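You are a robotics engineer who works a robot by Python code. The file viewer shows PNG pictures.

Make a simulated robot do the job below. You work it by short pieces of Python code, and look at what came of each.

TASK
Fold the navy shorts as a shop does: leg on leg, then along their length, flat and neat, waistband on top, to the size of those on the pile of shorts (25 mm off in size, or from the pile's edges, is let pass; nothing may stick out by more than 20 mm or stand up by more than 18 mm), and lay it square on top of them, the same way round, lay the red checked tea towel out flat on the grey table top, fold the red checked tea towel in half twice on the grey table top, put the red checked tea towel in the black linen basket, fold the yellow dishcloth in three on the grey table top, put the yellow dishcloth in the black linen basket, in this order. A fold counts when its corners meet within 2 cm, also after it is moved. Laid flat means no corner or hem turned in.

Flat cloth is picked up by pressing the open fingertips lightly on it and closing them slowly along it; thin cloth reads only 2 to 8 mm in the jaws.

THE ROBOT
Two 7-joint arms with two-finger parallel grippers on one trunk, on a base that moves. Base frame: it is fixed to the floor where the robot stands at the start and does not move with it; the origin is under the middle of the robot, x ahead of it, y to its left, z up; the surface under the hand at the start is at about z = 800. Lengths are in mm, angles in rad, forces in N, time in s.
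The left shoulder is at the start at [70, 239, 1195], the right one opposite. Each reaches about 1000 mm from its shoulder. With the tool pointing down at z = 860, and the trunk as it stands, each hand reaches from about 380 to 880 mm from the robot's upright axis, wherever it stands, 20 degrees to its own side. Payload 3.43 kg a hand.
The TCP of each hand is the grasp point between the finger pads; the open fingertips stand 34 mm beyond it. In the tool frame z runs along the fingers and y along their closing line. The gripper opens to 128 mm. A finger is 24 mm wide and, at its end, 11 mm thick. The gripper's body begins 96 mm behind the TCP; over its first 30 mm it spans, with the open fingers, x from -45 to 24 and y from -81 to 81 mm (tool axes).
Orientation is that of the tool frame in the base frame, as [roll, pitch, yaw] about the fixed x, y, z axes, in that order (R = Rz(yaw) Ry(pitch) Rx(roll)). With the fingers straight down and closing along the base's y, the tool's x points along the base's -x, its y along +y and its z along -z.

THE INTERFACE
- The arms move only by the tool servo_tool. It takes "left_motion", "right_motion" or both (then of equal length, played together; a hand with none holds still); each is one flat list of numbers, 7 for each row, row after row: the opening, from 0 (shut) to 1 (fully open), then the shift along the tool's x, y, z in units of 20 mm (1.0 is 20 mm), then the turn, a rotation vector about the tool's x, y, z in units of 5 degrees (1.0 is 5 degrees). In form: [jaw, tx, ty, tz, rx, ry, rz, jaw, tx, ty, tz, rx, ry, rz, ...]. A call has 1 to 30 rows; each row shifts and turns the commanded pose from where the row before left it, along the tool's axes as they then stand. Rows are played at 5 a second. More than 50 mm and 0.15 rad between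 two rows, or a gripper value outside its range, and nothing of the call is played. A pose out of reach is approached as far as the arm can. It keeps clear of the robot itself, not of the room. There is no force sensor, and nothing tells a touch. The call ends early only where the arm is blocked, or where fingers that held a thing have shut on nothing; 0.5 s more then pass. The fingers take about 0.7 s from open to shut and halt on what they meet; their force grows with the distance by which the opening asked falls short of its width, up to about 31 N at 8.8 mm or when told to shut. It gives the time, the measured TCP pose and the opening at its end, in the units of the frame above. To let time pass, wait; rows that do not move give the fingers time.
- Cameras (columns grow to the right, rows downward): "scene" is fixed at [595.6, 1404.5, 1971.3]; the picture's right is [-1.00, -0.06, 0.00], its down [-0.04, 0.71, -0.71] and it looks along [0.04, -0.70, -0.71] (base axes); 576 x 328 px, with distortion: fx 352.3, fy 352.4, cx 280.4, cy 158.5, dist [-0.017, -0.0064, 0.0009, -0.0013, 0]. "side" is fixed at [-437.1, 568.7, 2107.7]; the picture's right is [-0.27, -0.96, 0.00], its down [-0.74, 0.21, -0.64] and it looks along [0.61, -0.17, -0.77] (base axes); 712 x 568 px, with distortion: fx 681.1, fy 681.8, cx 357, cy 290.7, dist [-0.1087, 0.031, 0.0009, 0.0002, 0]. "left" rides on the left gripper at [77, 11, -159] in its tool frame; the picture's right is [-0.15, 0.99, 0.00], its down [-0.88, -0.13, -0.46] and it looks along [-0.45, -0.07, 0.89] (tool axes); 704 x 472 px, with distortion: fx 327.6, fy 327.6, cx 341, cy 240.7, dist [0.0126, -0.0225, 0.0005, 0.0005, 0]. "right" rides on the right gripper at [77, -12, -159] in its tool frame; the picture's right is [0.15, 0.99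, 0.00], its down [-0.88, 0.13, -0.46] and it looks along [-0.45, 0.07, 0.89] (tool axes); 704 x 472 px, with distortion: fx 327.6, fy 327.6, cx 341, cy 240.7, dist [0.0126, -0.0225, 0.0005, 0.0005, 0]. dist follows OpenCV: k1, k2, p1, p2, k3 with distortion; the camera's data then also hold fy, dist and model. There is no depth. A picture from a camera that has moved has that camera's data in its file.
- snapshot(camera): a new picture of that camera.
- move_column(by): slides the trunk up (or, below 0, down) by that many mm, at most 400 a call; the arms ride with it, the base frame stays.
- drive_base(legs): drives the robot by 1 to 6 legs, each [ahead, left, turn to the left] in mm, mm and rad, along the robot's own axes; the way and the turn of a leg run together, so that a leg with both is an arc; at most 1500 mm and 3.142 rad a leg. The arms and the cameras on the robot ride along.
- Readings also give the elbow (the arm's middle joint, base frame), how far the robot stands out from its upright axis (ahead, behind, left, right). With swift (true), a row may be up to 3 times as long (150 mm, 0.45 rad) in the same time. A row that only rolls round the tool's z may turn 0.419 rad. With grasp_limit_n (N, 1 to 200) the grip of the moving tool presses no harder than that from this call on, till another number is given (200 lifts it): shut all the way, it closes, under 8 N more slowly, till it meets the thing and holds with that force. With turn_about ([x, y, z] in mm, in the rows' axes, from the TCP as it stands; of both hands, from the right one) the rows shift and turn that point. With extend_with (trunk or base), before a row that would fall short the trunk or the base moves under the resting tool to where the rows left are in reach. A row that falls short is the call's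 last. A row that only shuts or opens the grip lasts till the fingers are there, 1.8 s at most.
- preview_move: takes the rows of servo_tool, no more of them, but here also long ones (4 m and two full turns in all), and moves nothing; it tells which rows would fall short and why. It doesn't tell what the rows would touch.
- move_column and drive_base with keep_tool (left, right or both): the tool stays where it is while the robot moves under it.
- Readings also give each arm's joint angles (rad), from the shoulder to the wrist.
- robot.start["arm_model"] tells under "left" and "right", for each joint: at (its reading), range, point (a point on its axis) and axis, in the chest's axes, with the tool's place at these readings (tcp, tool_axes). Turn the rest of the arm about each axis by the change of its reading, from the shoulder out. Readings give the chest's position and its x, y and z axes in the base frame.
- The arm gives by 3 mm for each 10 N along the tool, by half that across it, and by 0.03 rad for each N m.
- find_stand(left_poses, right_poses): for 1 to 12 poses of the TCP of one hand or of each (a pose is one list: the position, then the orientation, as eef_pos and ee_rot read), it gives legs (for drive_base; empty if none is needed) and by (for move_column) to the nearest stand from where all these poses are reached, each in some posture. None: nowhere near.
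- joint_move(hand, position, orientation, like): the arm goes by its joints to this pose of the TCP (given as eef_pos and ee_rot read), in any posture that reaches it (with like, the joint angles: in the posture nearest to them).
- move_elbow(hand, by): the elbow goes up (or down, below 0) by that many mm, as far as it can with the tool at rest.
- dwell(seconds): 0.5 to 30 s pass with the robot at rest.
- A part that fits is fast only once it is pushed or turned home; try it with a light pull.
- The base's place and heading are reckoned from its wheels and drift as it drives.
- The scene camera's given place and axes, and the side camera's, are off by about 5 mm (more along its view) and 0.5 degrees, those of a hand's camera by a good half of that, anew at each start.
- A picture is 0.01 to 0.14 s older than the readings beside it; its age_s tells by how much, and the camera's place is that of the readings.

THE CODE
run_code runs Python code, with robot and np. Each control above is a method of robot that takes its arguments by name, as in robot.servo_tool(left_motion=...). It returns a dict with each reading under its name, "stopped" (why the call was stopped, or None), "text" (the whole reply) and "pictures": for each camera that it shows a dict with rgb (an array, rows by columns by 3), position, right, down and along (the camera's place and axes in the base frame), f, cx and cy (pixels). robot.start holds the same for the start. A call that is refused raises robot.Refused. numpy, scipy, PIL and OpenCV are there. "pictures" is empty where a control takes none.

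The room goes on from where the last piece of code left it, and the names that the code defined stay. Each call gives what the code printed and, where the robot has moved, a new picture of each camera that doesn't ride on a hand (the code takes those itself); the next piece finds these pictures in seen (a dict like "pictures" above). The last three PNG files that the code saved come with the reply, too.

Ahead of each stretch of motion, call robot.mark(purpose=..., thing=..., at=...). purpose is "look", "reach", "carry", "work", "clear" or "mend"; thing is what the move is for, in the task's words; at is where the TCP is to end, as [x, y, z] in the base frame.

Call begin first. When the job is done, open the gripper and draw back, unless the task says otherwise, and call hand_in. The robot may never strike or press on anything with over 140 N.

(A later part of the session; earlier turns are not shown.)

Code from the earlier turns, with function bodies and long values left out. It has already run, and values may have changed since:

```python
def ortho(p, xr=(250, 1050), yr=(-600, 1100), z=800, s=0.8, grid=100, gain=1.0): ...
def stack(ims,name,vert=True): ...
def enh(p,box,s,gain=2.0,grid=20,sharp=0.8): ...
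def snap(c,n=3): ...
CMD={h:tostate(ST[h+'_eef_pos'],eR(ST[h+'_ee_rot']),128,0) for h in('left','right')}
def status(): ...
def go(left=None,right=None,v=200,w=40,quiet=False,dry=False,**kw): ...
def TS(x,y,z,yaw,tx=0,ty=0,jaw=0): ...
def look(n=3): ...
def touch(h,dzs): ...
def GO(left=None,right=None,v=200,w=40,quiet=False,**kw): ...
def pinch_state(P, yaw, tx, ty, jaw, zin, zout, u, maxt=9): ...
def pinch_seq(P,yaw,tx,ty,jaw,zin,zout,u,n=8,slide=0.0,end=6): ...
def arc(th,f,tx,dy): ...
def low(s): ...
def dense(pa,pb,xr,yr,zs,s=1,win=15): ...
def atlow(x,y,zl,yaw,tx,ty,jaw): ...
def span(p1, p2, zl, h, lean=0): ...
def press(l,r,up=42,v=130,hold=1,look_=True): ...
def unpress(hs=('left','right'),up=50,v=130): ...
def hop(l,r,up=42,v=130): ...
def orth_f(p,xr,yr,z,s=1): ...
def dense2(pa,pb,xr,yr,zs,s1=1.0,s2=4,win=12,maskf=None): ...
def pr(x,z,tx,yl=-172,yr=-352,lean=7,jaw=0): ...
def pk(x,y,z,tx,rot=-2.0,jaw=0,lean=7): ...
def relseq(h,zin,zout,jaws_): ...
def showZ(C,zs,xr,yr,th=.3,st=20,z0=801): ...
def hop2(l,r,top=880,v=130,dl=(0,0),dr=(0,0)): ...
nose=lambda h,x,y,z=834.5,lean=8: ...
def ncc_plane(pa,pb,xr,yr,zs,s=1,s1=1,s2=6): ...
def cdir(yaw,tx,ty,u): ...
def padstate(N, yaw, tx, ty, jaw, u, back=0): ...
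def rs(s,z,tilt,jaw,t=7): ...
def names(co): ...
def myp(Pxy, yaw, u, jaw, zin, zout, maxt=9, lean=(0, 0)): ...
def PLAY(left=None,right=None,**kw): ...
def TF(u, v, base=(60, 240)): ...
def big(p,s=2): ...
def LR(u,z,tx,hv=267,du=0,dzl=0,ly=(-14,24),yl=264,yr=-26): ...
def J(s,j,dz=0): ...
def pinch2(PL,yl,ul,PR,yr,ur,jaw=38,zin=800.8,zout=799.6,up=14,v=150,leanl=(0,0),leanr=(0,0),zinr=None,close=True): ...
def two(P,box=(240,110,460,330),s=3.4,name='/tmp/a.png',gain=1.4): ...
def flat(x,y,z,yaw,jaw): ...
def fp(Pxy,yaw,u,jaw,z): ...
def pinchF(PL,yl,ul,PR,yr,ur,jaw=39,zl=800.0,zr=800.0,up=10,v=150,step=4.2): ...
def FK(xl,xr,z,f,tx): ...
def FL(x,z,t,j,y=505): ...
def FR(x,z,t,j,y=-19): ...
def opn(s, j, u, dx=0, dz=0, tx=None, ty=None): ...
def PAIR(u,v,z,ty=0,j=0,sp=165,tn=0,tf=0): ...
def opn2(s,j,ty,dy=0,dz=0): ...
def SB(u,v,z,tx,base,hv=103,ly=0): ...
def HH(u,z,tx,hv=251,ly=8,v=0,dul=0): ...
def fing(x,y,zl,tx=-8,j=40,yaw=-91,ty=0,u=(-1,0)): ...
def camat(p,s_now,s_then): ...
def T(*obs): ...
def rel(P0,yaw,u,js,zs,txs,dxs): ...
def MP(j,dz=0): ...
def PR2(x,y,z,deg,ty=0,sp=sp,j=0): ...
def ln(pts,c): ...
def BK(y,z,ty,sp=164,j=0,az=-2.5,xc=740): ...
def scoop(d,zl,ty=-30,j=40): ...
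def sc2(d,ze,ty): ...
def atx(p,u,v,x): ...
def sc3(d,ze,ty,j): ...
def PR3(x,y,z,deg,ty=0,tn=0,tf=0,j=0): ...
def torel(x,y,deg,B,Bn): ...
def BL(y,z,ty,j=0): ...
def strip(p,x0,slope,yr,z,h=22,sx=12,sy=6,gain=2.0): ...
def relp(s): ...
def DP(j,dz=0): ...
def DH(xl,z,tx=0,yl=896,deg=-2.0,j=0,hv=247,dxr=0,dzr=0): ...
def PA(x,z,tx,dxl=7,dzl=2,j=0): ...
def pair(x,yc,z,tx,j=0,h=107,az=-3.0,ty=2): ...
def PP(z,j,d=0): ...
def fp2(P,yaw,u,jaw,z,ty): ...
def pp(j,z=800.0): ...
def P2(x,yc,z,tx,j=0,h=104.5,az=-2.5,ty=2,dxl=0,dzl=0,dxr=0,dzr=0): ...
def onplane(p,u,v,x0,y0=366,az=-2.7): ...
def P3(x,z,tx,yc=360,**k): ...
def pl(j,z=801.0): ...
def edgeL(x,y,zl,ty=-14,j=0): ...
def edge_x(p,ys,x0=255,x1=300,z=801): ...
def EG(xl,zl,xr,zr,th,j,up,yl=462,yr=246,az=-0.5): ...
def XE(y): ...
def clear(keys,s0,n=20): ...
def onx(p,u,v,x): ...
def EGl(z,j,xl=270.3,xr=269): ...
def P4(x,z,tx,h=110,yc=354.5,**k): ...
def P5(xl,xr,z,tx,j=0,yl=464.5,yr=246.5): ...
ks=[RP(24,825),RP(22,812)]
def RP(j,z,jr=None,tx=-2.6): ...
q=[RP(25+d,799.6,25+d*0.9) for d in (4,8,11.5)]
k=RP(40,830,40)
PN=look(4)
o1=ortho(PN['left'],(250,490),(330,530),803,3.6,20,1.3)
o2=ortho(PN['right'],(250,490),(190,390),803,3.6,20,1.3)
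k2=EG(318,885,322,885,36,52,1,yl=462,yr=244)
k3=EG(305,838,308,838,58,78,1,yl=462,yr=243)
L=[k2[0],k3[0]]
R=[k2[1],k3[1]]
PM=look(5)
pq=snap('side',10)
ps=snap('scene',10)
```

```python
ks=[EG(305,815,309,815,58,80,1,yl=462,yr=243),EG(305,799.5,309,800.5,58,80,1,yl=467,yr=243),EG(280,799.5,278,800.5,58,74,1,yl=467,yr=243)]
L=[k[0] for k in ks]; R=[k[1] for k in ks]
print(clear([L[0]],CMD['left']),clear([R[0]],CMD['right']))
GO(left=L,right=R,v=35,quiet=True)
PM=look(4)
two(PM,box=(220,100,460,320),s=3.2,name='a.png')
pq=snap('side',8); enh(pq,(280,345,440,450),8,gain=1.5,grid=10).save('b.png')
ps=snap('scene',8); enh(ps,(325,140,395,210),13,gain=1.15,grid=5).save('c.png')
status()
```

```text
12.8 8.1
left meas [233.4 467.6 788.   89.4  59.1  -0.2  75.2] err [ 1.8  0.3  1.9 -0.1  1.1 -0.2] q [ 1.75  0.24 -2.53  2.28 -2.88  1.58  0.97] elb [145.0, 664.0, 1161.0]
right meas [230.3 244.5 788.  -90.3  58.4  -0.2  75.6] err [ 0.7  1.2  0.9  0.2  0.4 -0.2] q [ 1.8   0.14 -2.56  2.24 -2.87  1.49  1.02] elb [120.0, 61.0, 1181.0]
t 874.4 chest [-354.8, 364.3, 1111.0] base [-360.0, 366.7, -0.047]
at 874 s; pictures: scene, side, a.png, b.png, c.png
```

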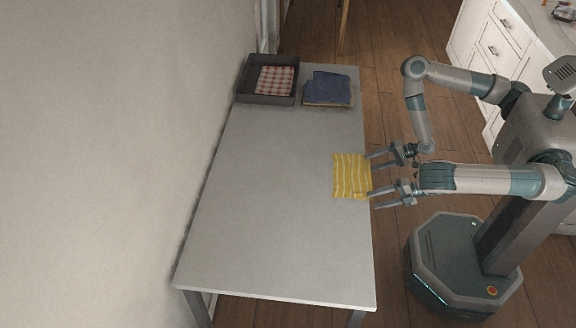

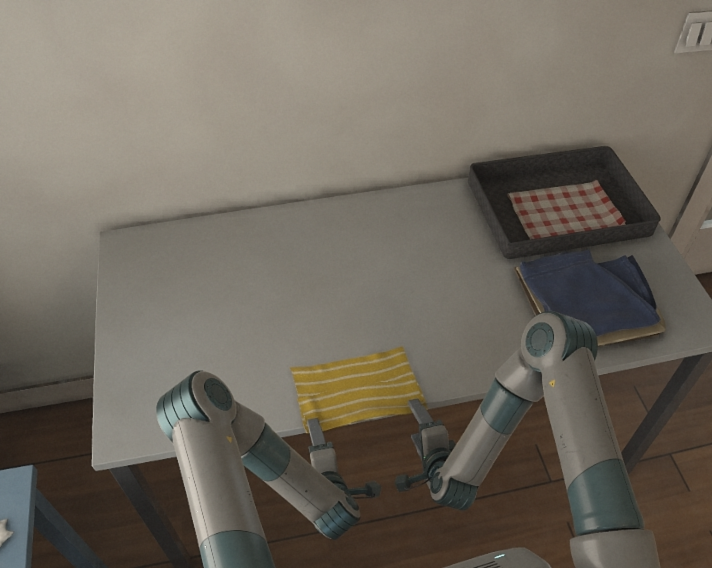

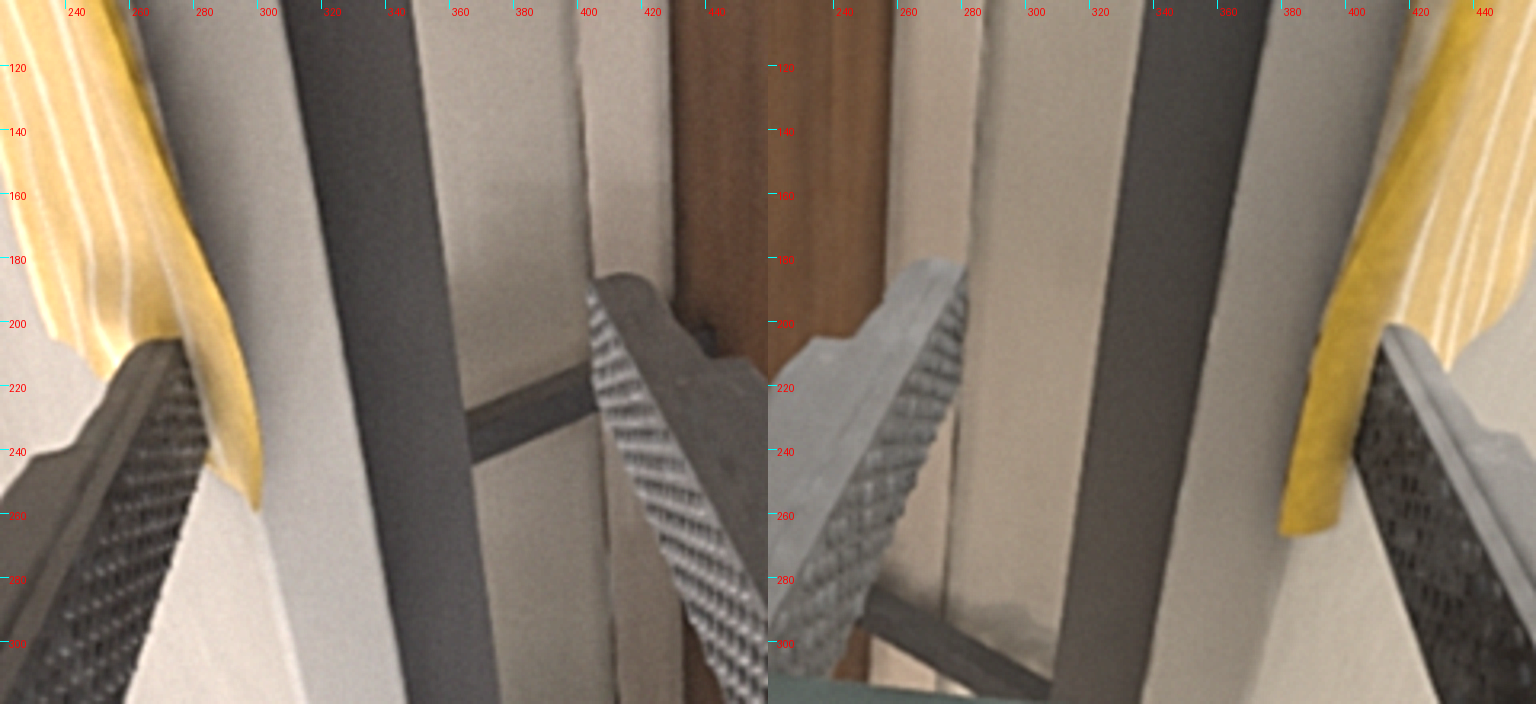

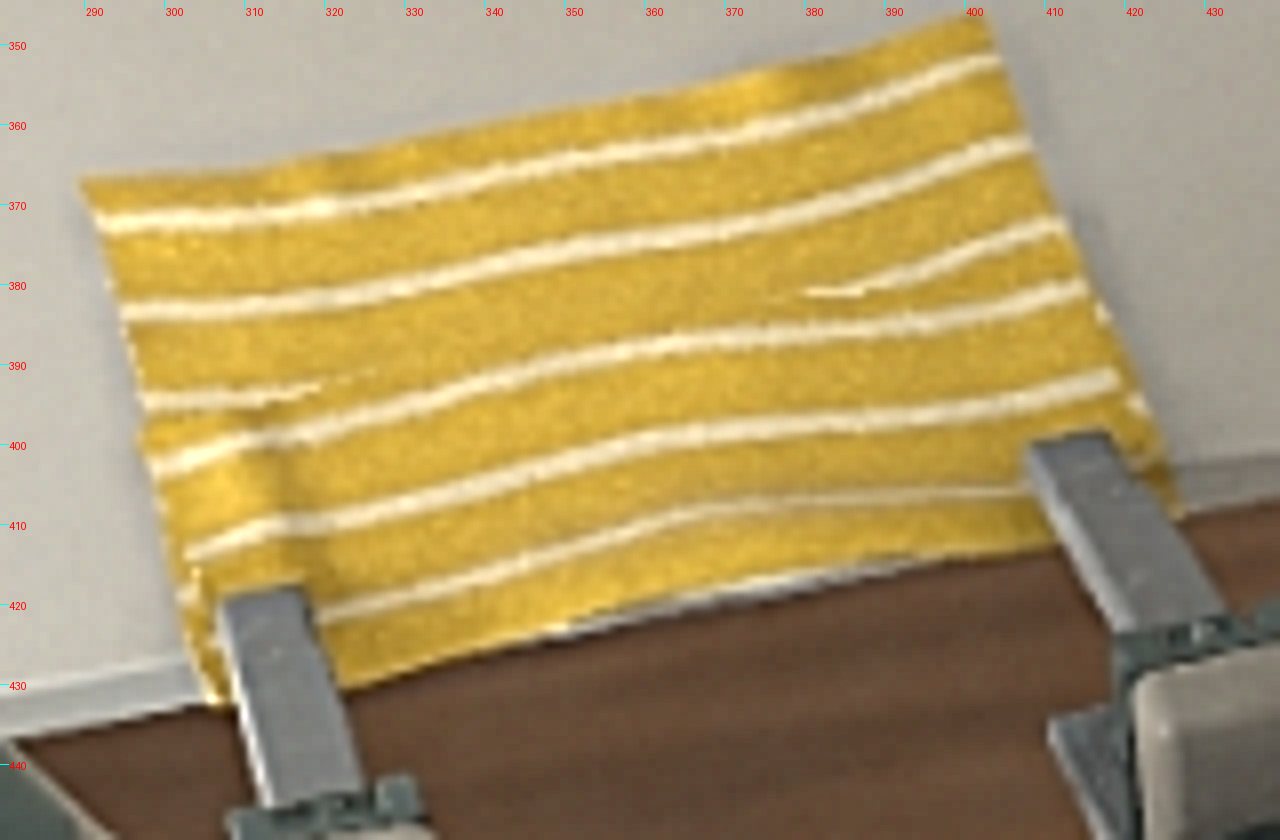

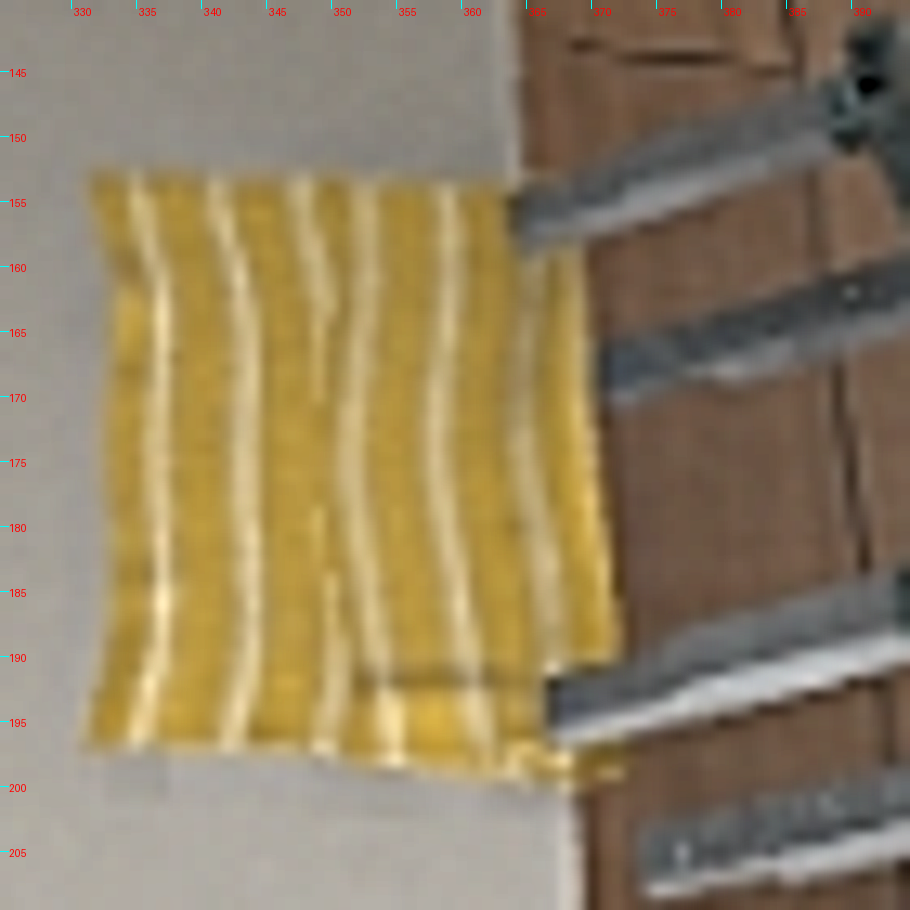

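```python
def EGl(z,j,xl=271,xr=269.5): return EG(xl,z,xr,z,58,j,0,yl=467,yr=243)
k0=EG(275.5,799.8,276,800.7,58,72,1,yl=467,yr=243)
GO(left=[k0[0]],right=[k0[1]],v=25,quiet=True)
ks=[EG(256,760,256,760,58,62,0,yl=467,yr=243),EGl(782,46),EGl(794,32),EGl(801,20)]
GO(left=[k[0] for k in ks],right=[k[1] for k in ks],v=50,quiet=True)
q=[EGl(801.3,14),EGl(801.6,8),EGl(802,2),EGl(802.3,0)]
PLAY(left=[k[0] for k in q],right=[k[1] for k in q])
PM=look(3)
two(PM,box=(220,100,460,320),s=3.2,name='a.png')
pq=snap('side',8); enh(pq,(280,345,440,450),8,gain=1.5,grid=10).save('b.png')
```

```text
left meas [243.6 467.6 822.6  89.5  58.9   0.3   2.9] err [ 1.4  0.6  2.3 -0.   0.9  0.3] q [ 1.73  0.38 -2.34  2.3  -2.85  1.6   0.74] elb [134.0, 718.0, 1151.0]
right meas [241.4 243.4 822.8 -90.4  58.7  -0.1   2.9] err [ 0.7  0.4  2.5  0.1  0.7 -0.1] q [ 1.72  0.34 -2.32  2.26 -2.86  1.52  0.71] elb [105.0, -17.0, 1152.0]
t 878.4 chest [-355.0, 364.3, 1110.3] base [-360.0, 366.7, -0.047]
at 878 s; pictures: scene, side, a.png, b.png
```

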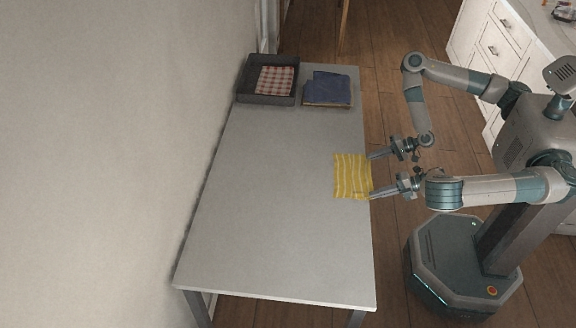

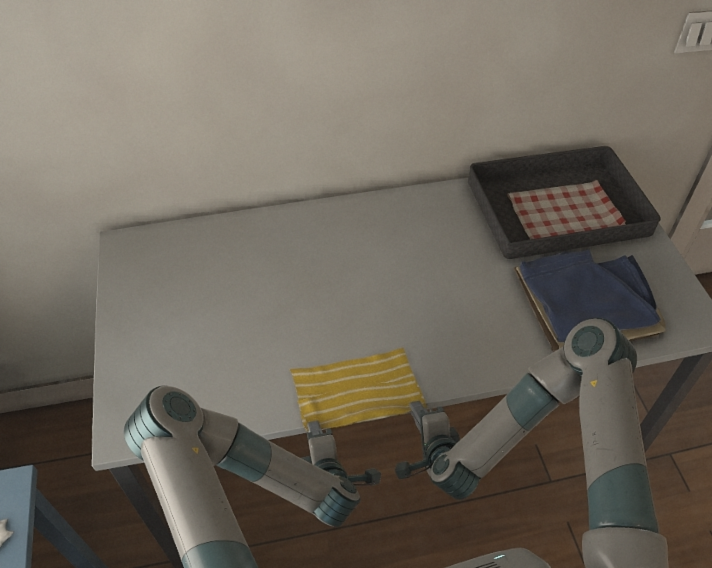

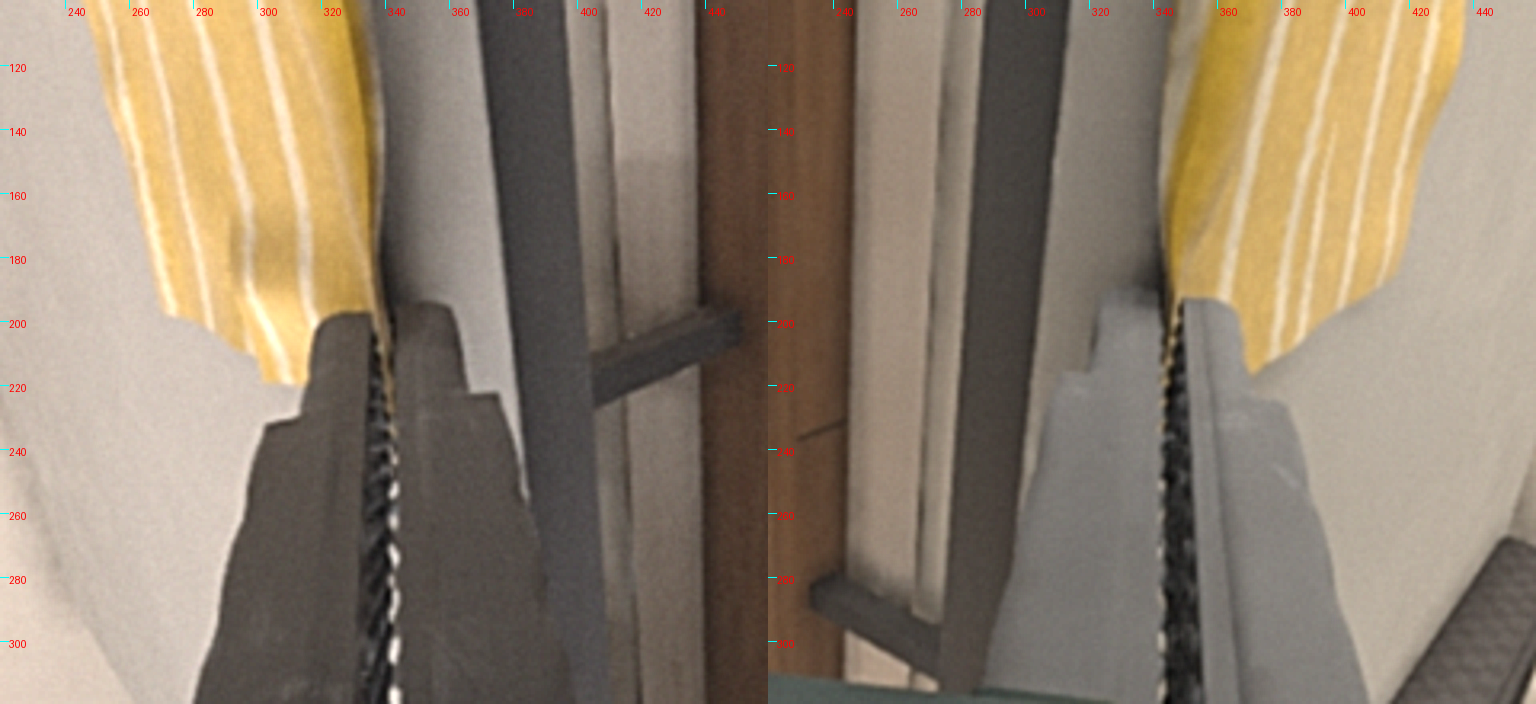

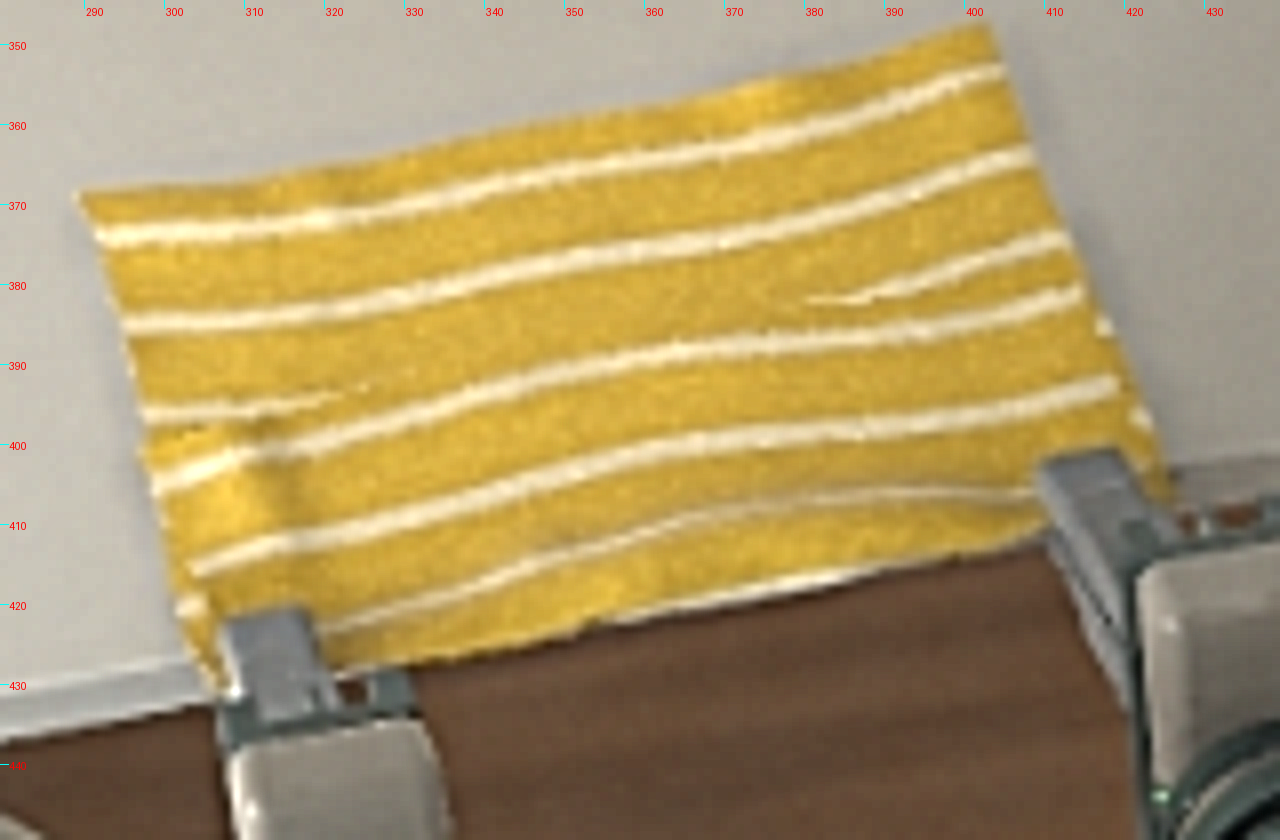

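```python
robot.mark(purpose='work',thing='yellow dishcloth',at=[414,467,843])
def P6(xl,xr,z,tx,j=0,yl=467,yr=243): return TS(xl,yl,z,89.7,tx,0,j),TS(xr,yr,z,-90.3,tx,0,j)
ks=[P6(274,273,820,52),P6(298,298,856,32),P6(328,329,879,12),P6(346,348,877,2),P6(378,380,857,-3)]
GO(left=[k[0] for k in ks],right=[k[1] for k in ks],v=80,w=35,quiet=True)
PN=look(4)
o1=ortho(PN['left'],(300,470),(380,520),802.5,5,20,1.3); o2=ortho(PN['right'],(300,470),(190,330),802.5,5,20,1.3)
stack([o1,o2],'a.png',False)
pq=snap('side',8); enh(pq,(275,320,435,435),8,gain=1.5,grid=10).save('b.png')
ps=snap('scene',10); enh(ps,(320,165,380,210),17,gain=1.15,grid=5).save('c.png')
status()
```

```text
left meas [379.5 468.4 890.5  89.8  -2.8  -0.1   2.9] err [-0.3  1.4 -0.5  0.1  0.2 -0.1] q [ 1.81  0.32 -2.    1.17 -1.19  1.37 -0.77] elb [135.0, 687.0, 1195.0]
right meas [381.5 243.4 890.4 -90.2  -2.8  -0.1   2.5] err [-0.3  0.4 -0.6  0.1  0.2 -0.1] q [ 1.78  0.19 -2.    1.04 -1.16  1.4  -0.86] elb [116.0, 50.0, 1189.0]
t 881.8 chest [-352.8, 364.4, 1110.7] base [-360.0, 366.7, -0.047]
at 882 s; pictures: scene, side, a.png, b.png, c.png
```

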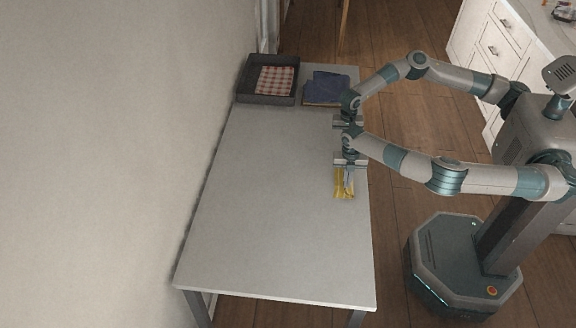

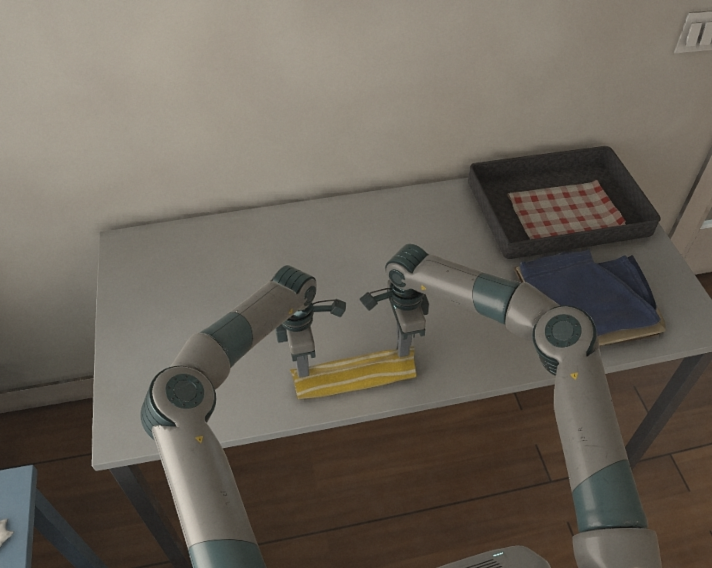

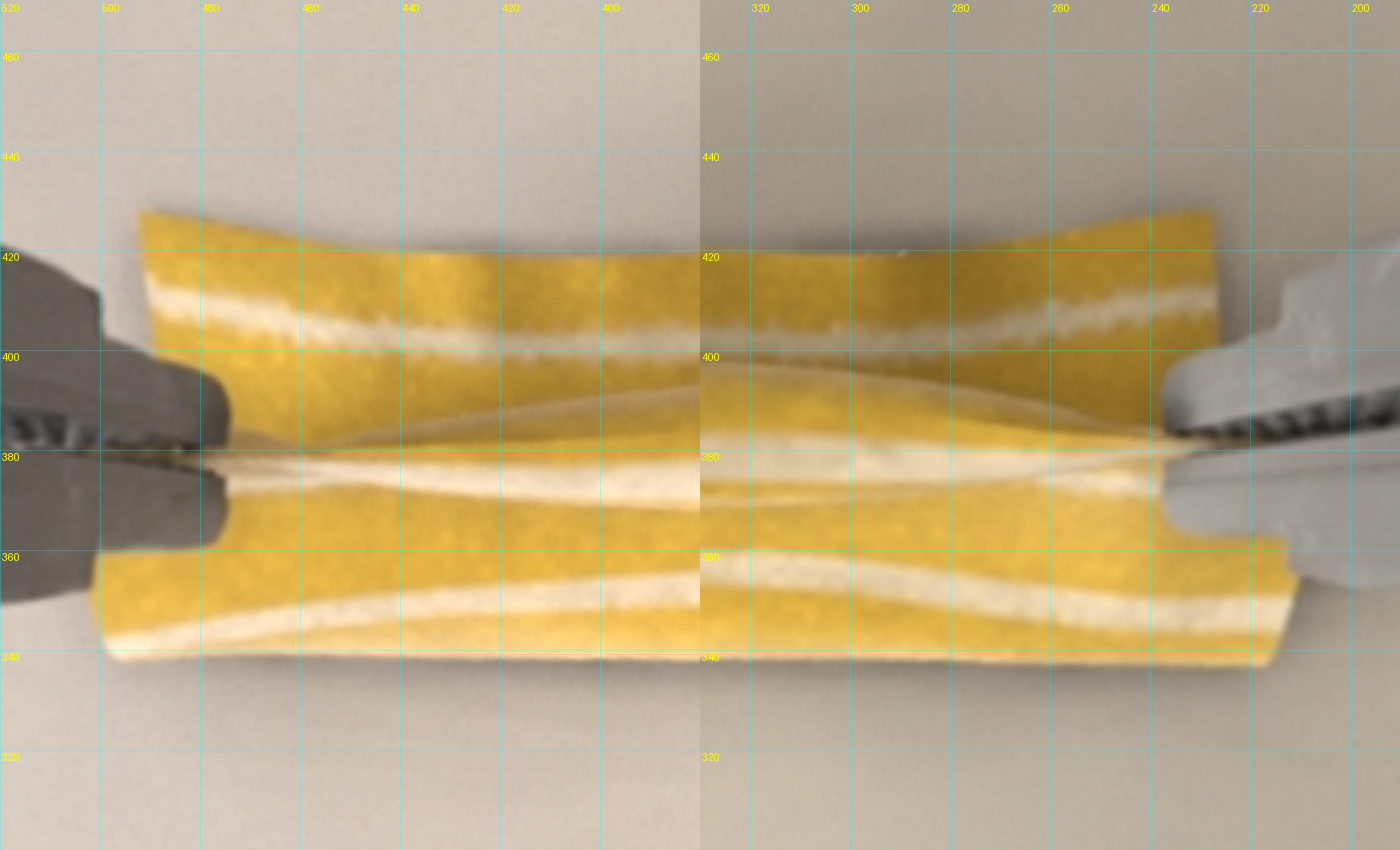

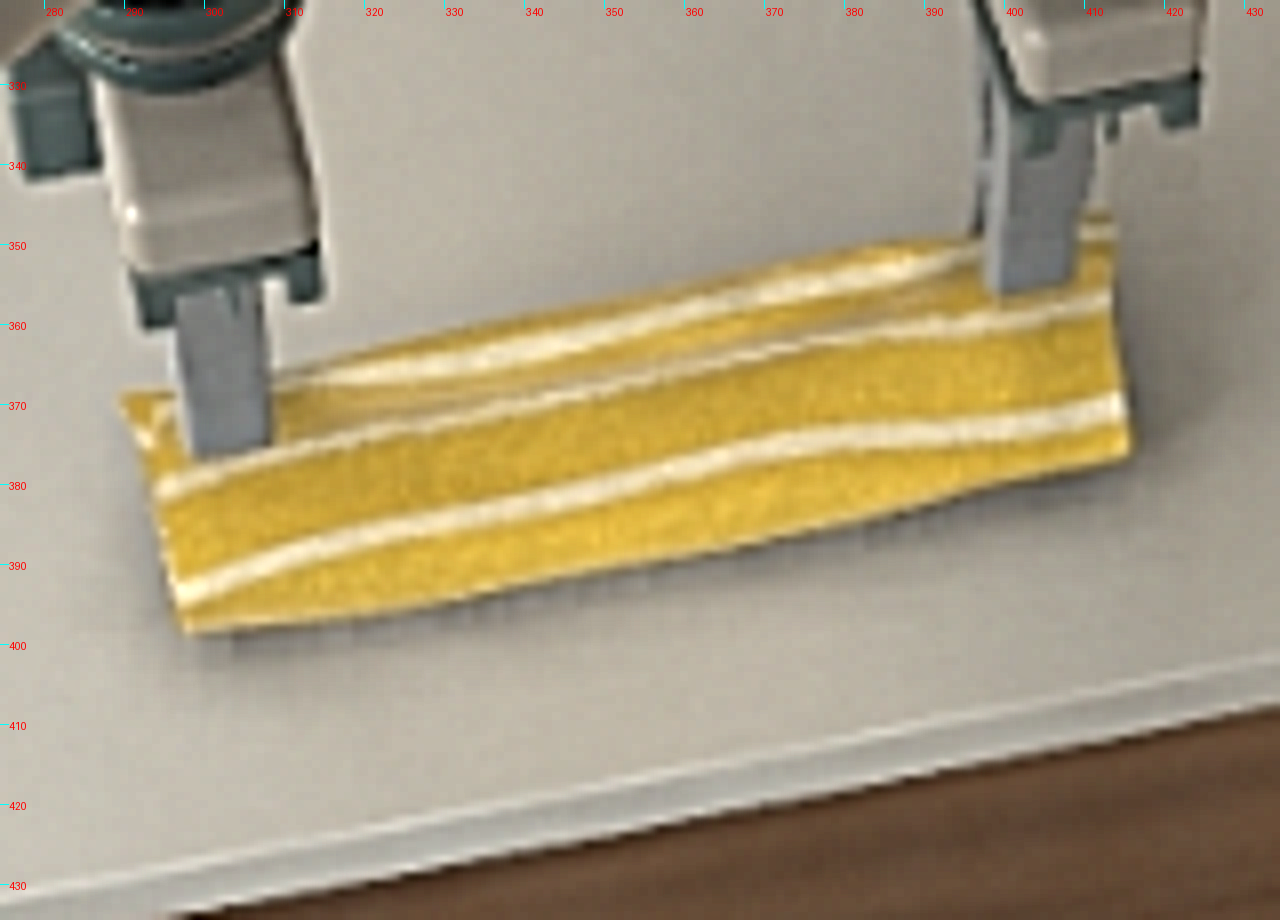

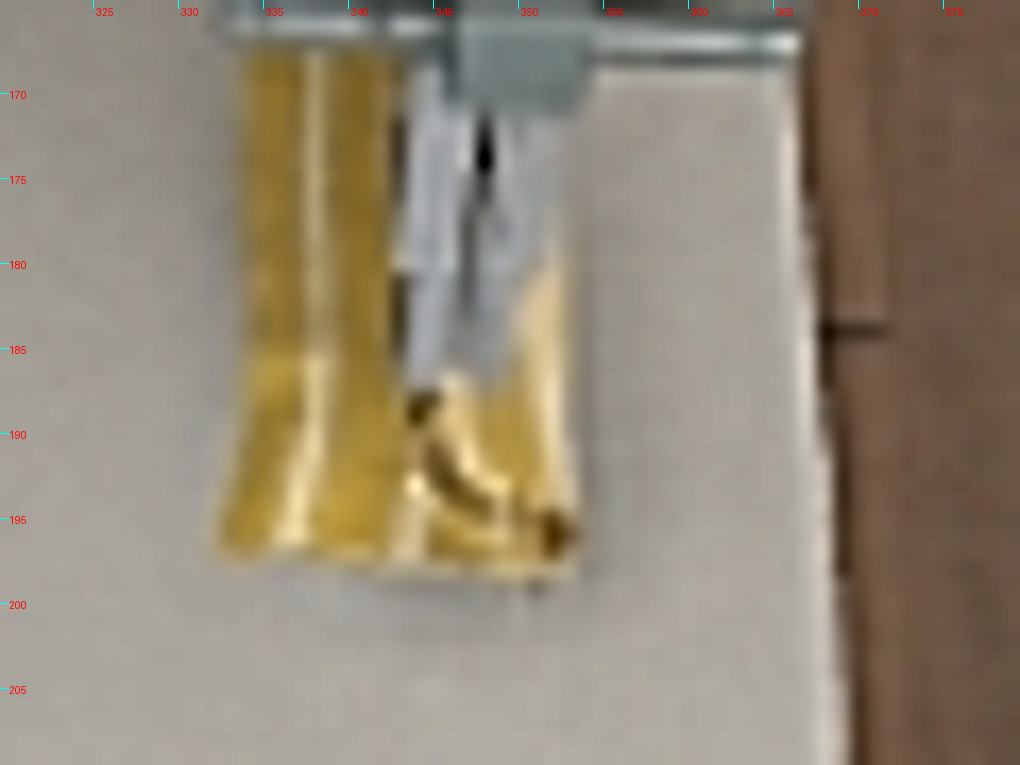

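```python
ks=[P6(400,400,834,-4,yl=469,yr=245),P6(408,408,818,-5,yl=471,yr=247),P6(409,409,810,-6,yl=471,yr=247)]
GO(left=[k[0] for k in ks],right=[k[1] for k in ks],v=50,w=30,quiet=True)
robot.mark(purpose='clear',thing='yellow dishcloth',at=[380,471,915])
sl,sr=CMD['left'].copy(),CMD['right'].copy()
js=[9,16,23,30]
PLAY(left=[opn(sl,j,(1,0),dz=0.3*i,tx=-6+1.2*i) for i,j in enumerate(js)],right=[opn(sr,j,(1,0),dz=0.3*i,tx=-6+1.2*i) for i,j in enumerate(js)])
ks=[P6(422,422,842,0,32,yl=471,yr=247),P6(392,392,885,14,36,yl=471,yr=247)]
GO(left=[k[0] for k in ks],right=[k[1] for k in ks],v=100,w=35,quiet=True)
PN=look(4)
o1=ortho(PN['left'],(300,470),(350,520),805,4.4,20,1.3); o2=ortho(PN['right'],(300,470),(190,360),805,4.4,20,1.3)
stack([o1,o2],'a.png',False)
pq=snap('side',8); enh(pq,(275,320,435,435),8,gain=1.5,grid=10).save('b.png')
ps=snap('scene',10); enh(ps,(320,145,380,210),15,gain=1.15,grid=5).save('c.png')
```

```text
left meas [425.5 471.6 843.7  89.8  -2.4   0.1  29.5] err [ 0.1  0.7 -1.   0.1  0.   0.1] q [ 1.69  0.23 -1.99  0.9  -1.2   1.38 -0.93] elb [148.0, 647.0, 1149.0]
right meas [425.1 248.  844.5 -90.1  -2.5  -0.2  29.5] err [-0.3  1.1 -0.2  0.2 -0.1 -0.2] q [ 1.66  0.06 -1.99  0.71 -1.17  1.41 -1.03] elb [128.0, 103.0, 1138.0]
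t 885.8 chest [-352.4, 364.4, 1110.6] base [-360.0, 366.7, -0.047]
at 887 s; pictures: scene, side, a.png, b.png, c.png
```

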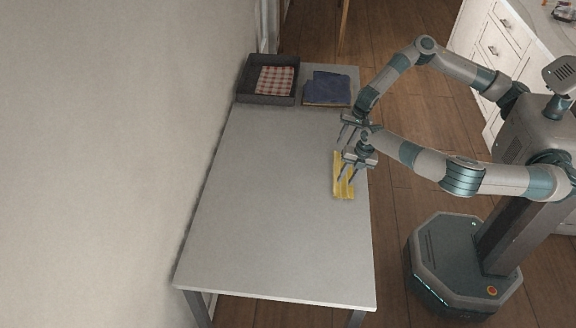

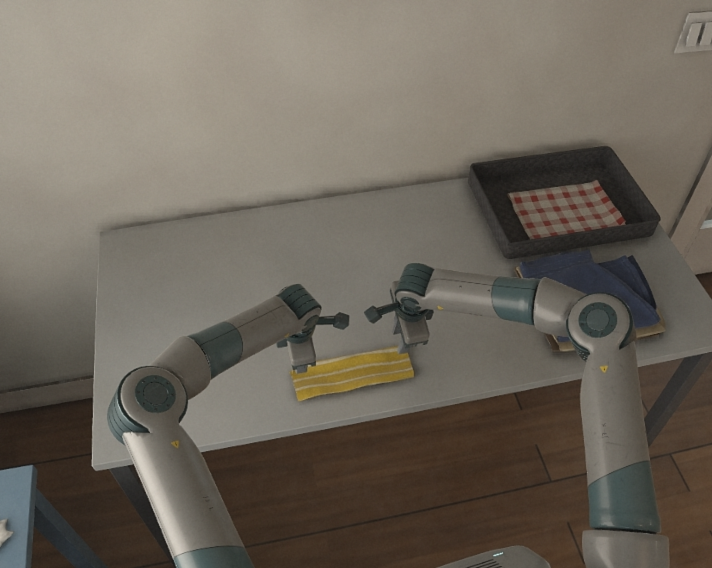

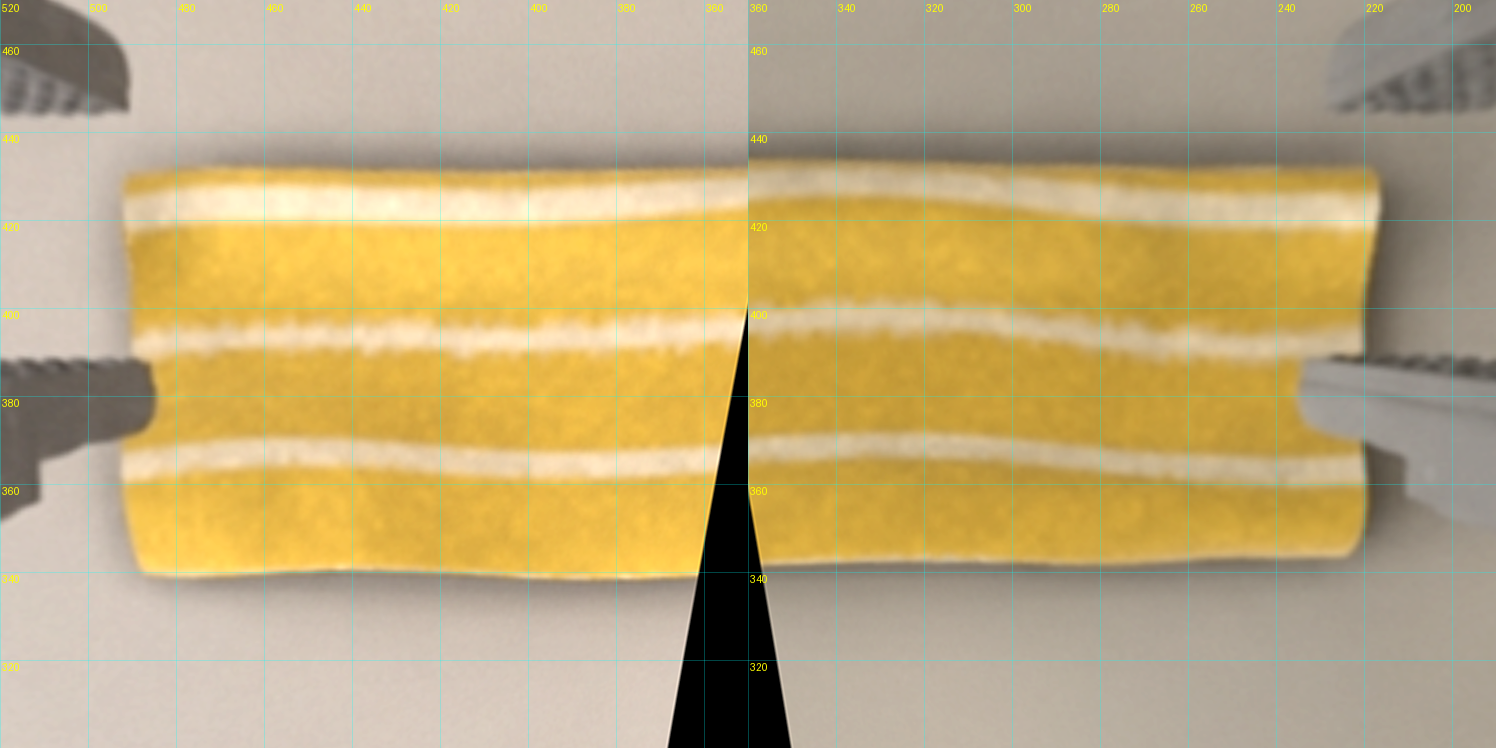

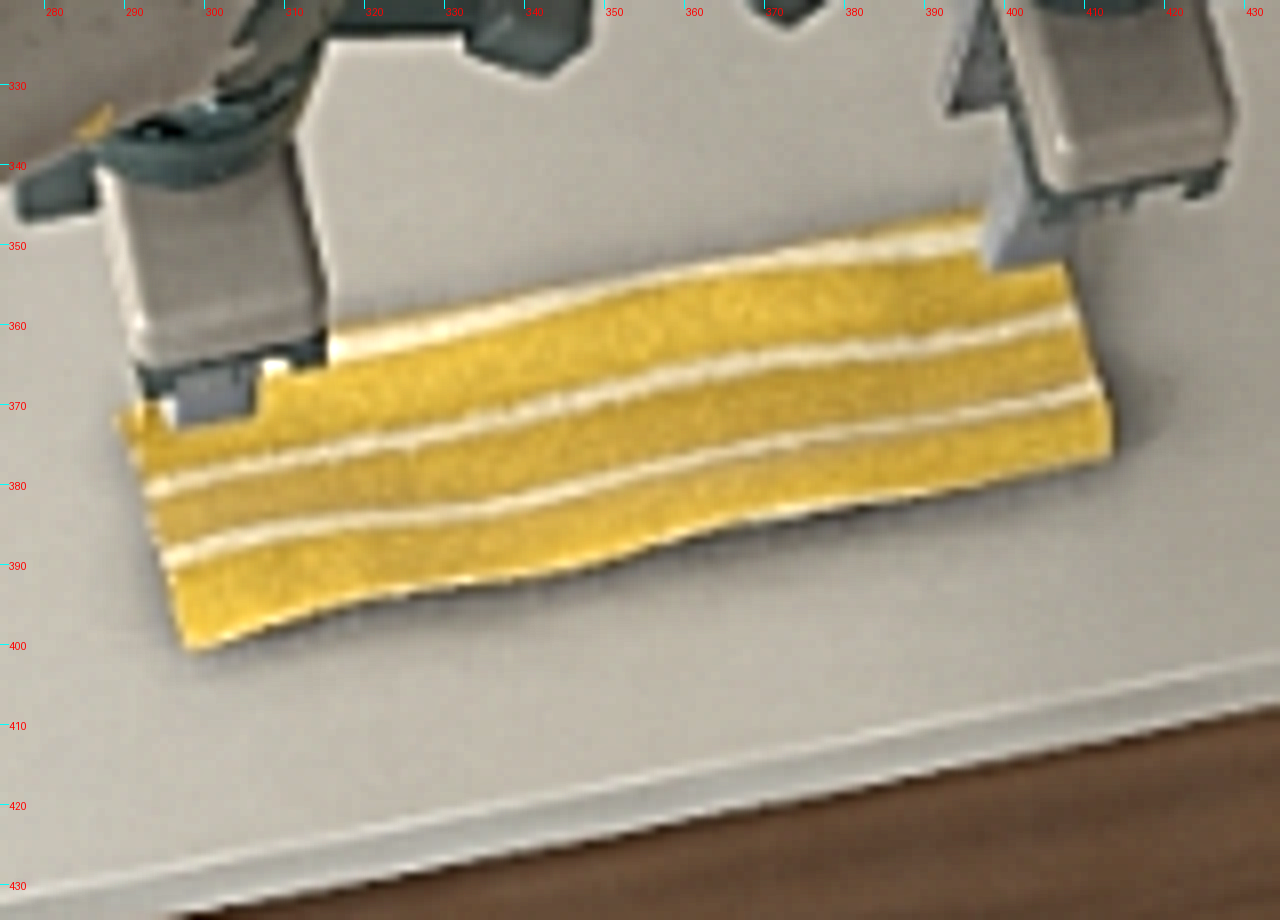

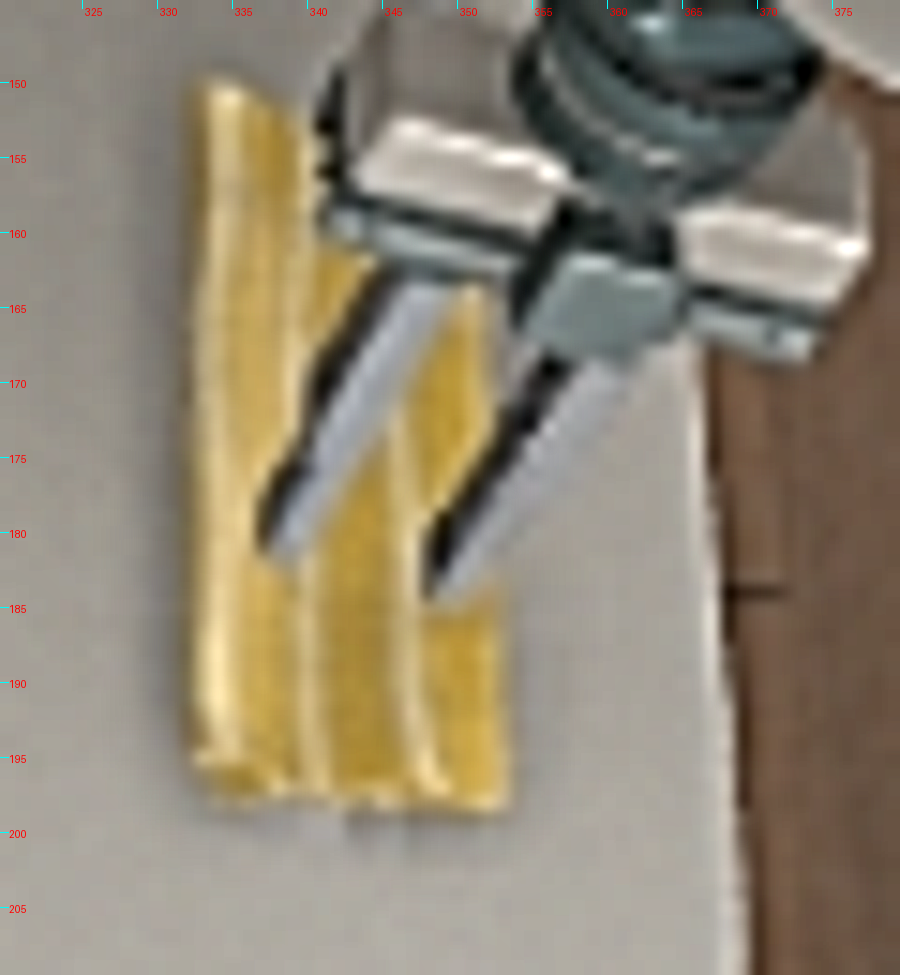

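```python
robot.mark(purpose='look',thing='yellow dishcloth',at=[385,560,860])
L=[TS(388,520,870,90,5,-25,36),TS(385,535,838,90,0,-56,40)]; R=[TS(388,195,870,-90,5,25,36),TS(385,178,838,-90,0,56,40)]
go(left=L,right=R,v=150,w=45,dry=True)
```

```text
preview 9 rows: every row is in reach
at 887 s; pictures: scene, side
```

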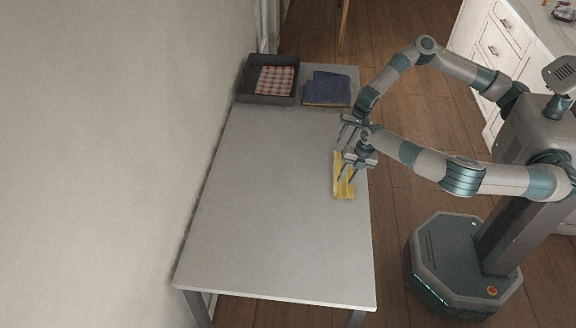

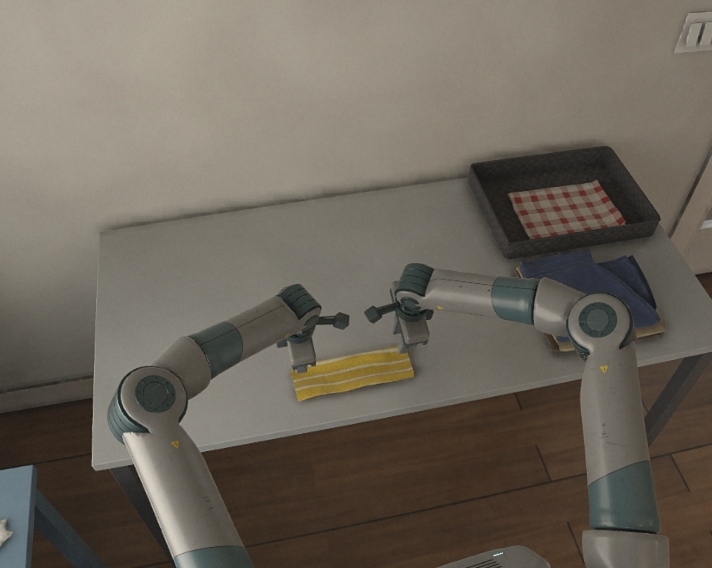

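```python
import inspect
status()
```

```text
left meas [383.4 472.1 916.8  89.9  14.1  -0.1  35.6] err [-0.4  1.1 -1.2  0.2  0.1 -0.1] q [ 1.93  0.41 -2.08  1.48 -1.42  1.13 -0.51] elb [113.0, 725.0, 1239.0]
right meas [383.1 247.2 917.2 -90.2  14.    0.2  35.6] err [-0.7  0.2 -0.8  0.1  0.   0.2] q [ 1.92  0.28 -2.08  1.38 -1.36  1.11 -0.59] elb [95.0, 11.0, 1239.0]
t 887.5 chest [-352.6, 364.5, 1110.5] base [-360.0, 366.7, -0.047]
at 887 s; pictures: none, as the robot has not moved
```

```python
P=look(3)
big(P['side'],1.6).save('/tmp/a.png')
stack([big(P['left'],1.3),big(P['right'],1.3)],'/tmp/b.png',vert=False)
stack([ortho(P['left'],(300,470),(380,530),803,5,20,1.3),ortho(P['right'],(300,470),(180,330),803,5,20,1.3)],'/tmp/c.png',vert=False)
```

```text
at 887 s; pictures: a.png, b.png, c.png
```

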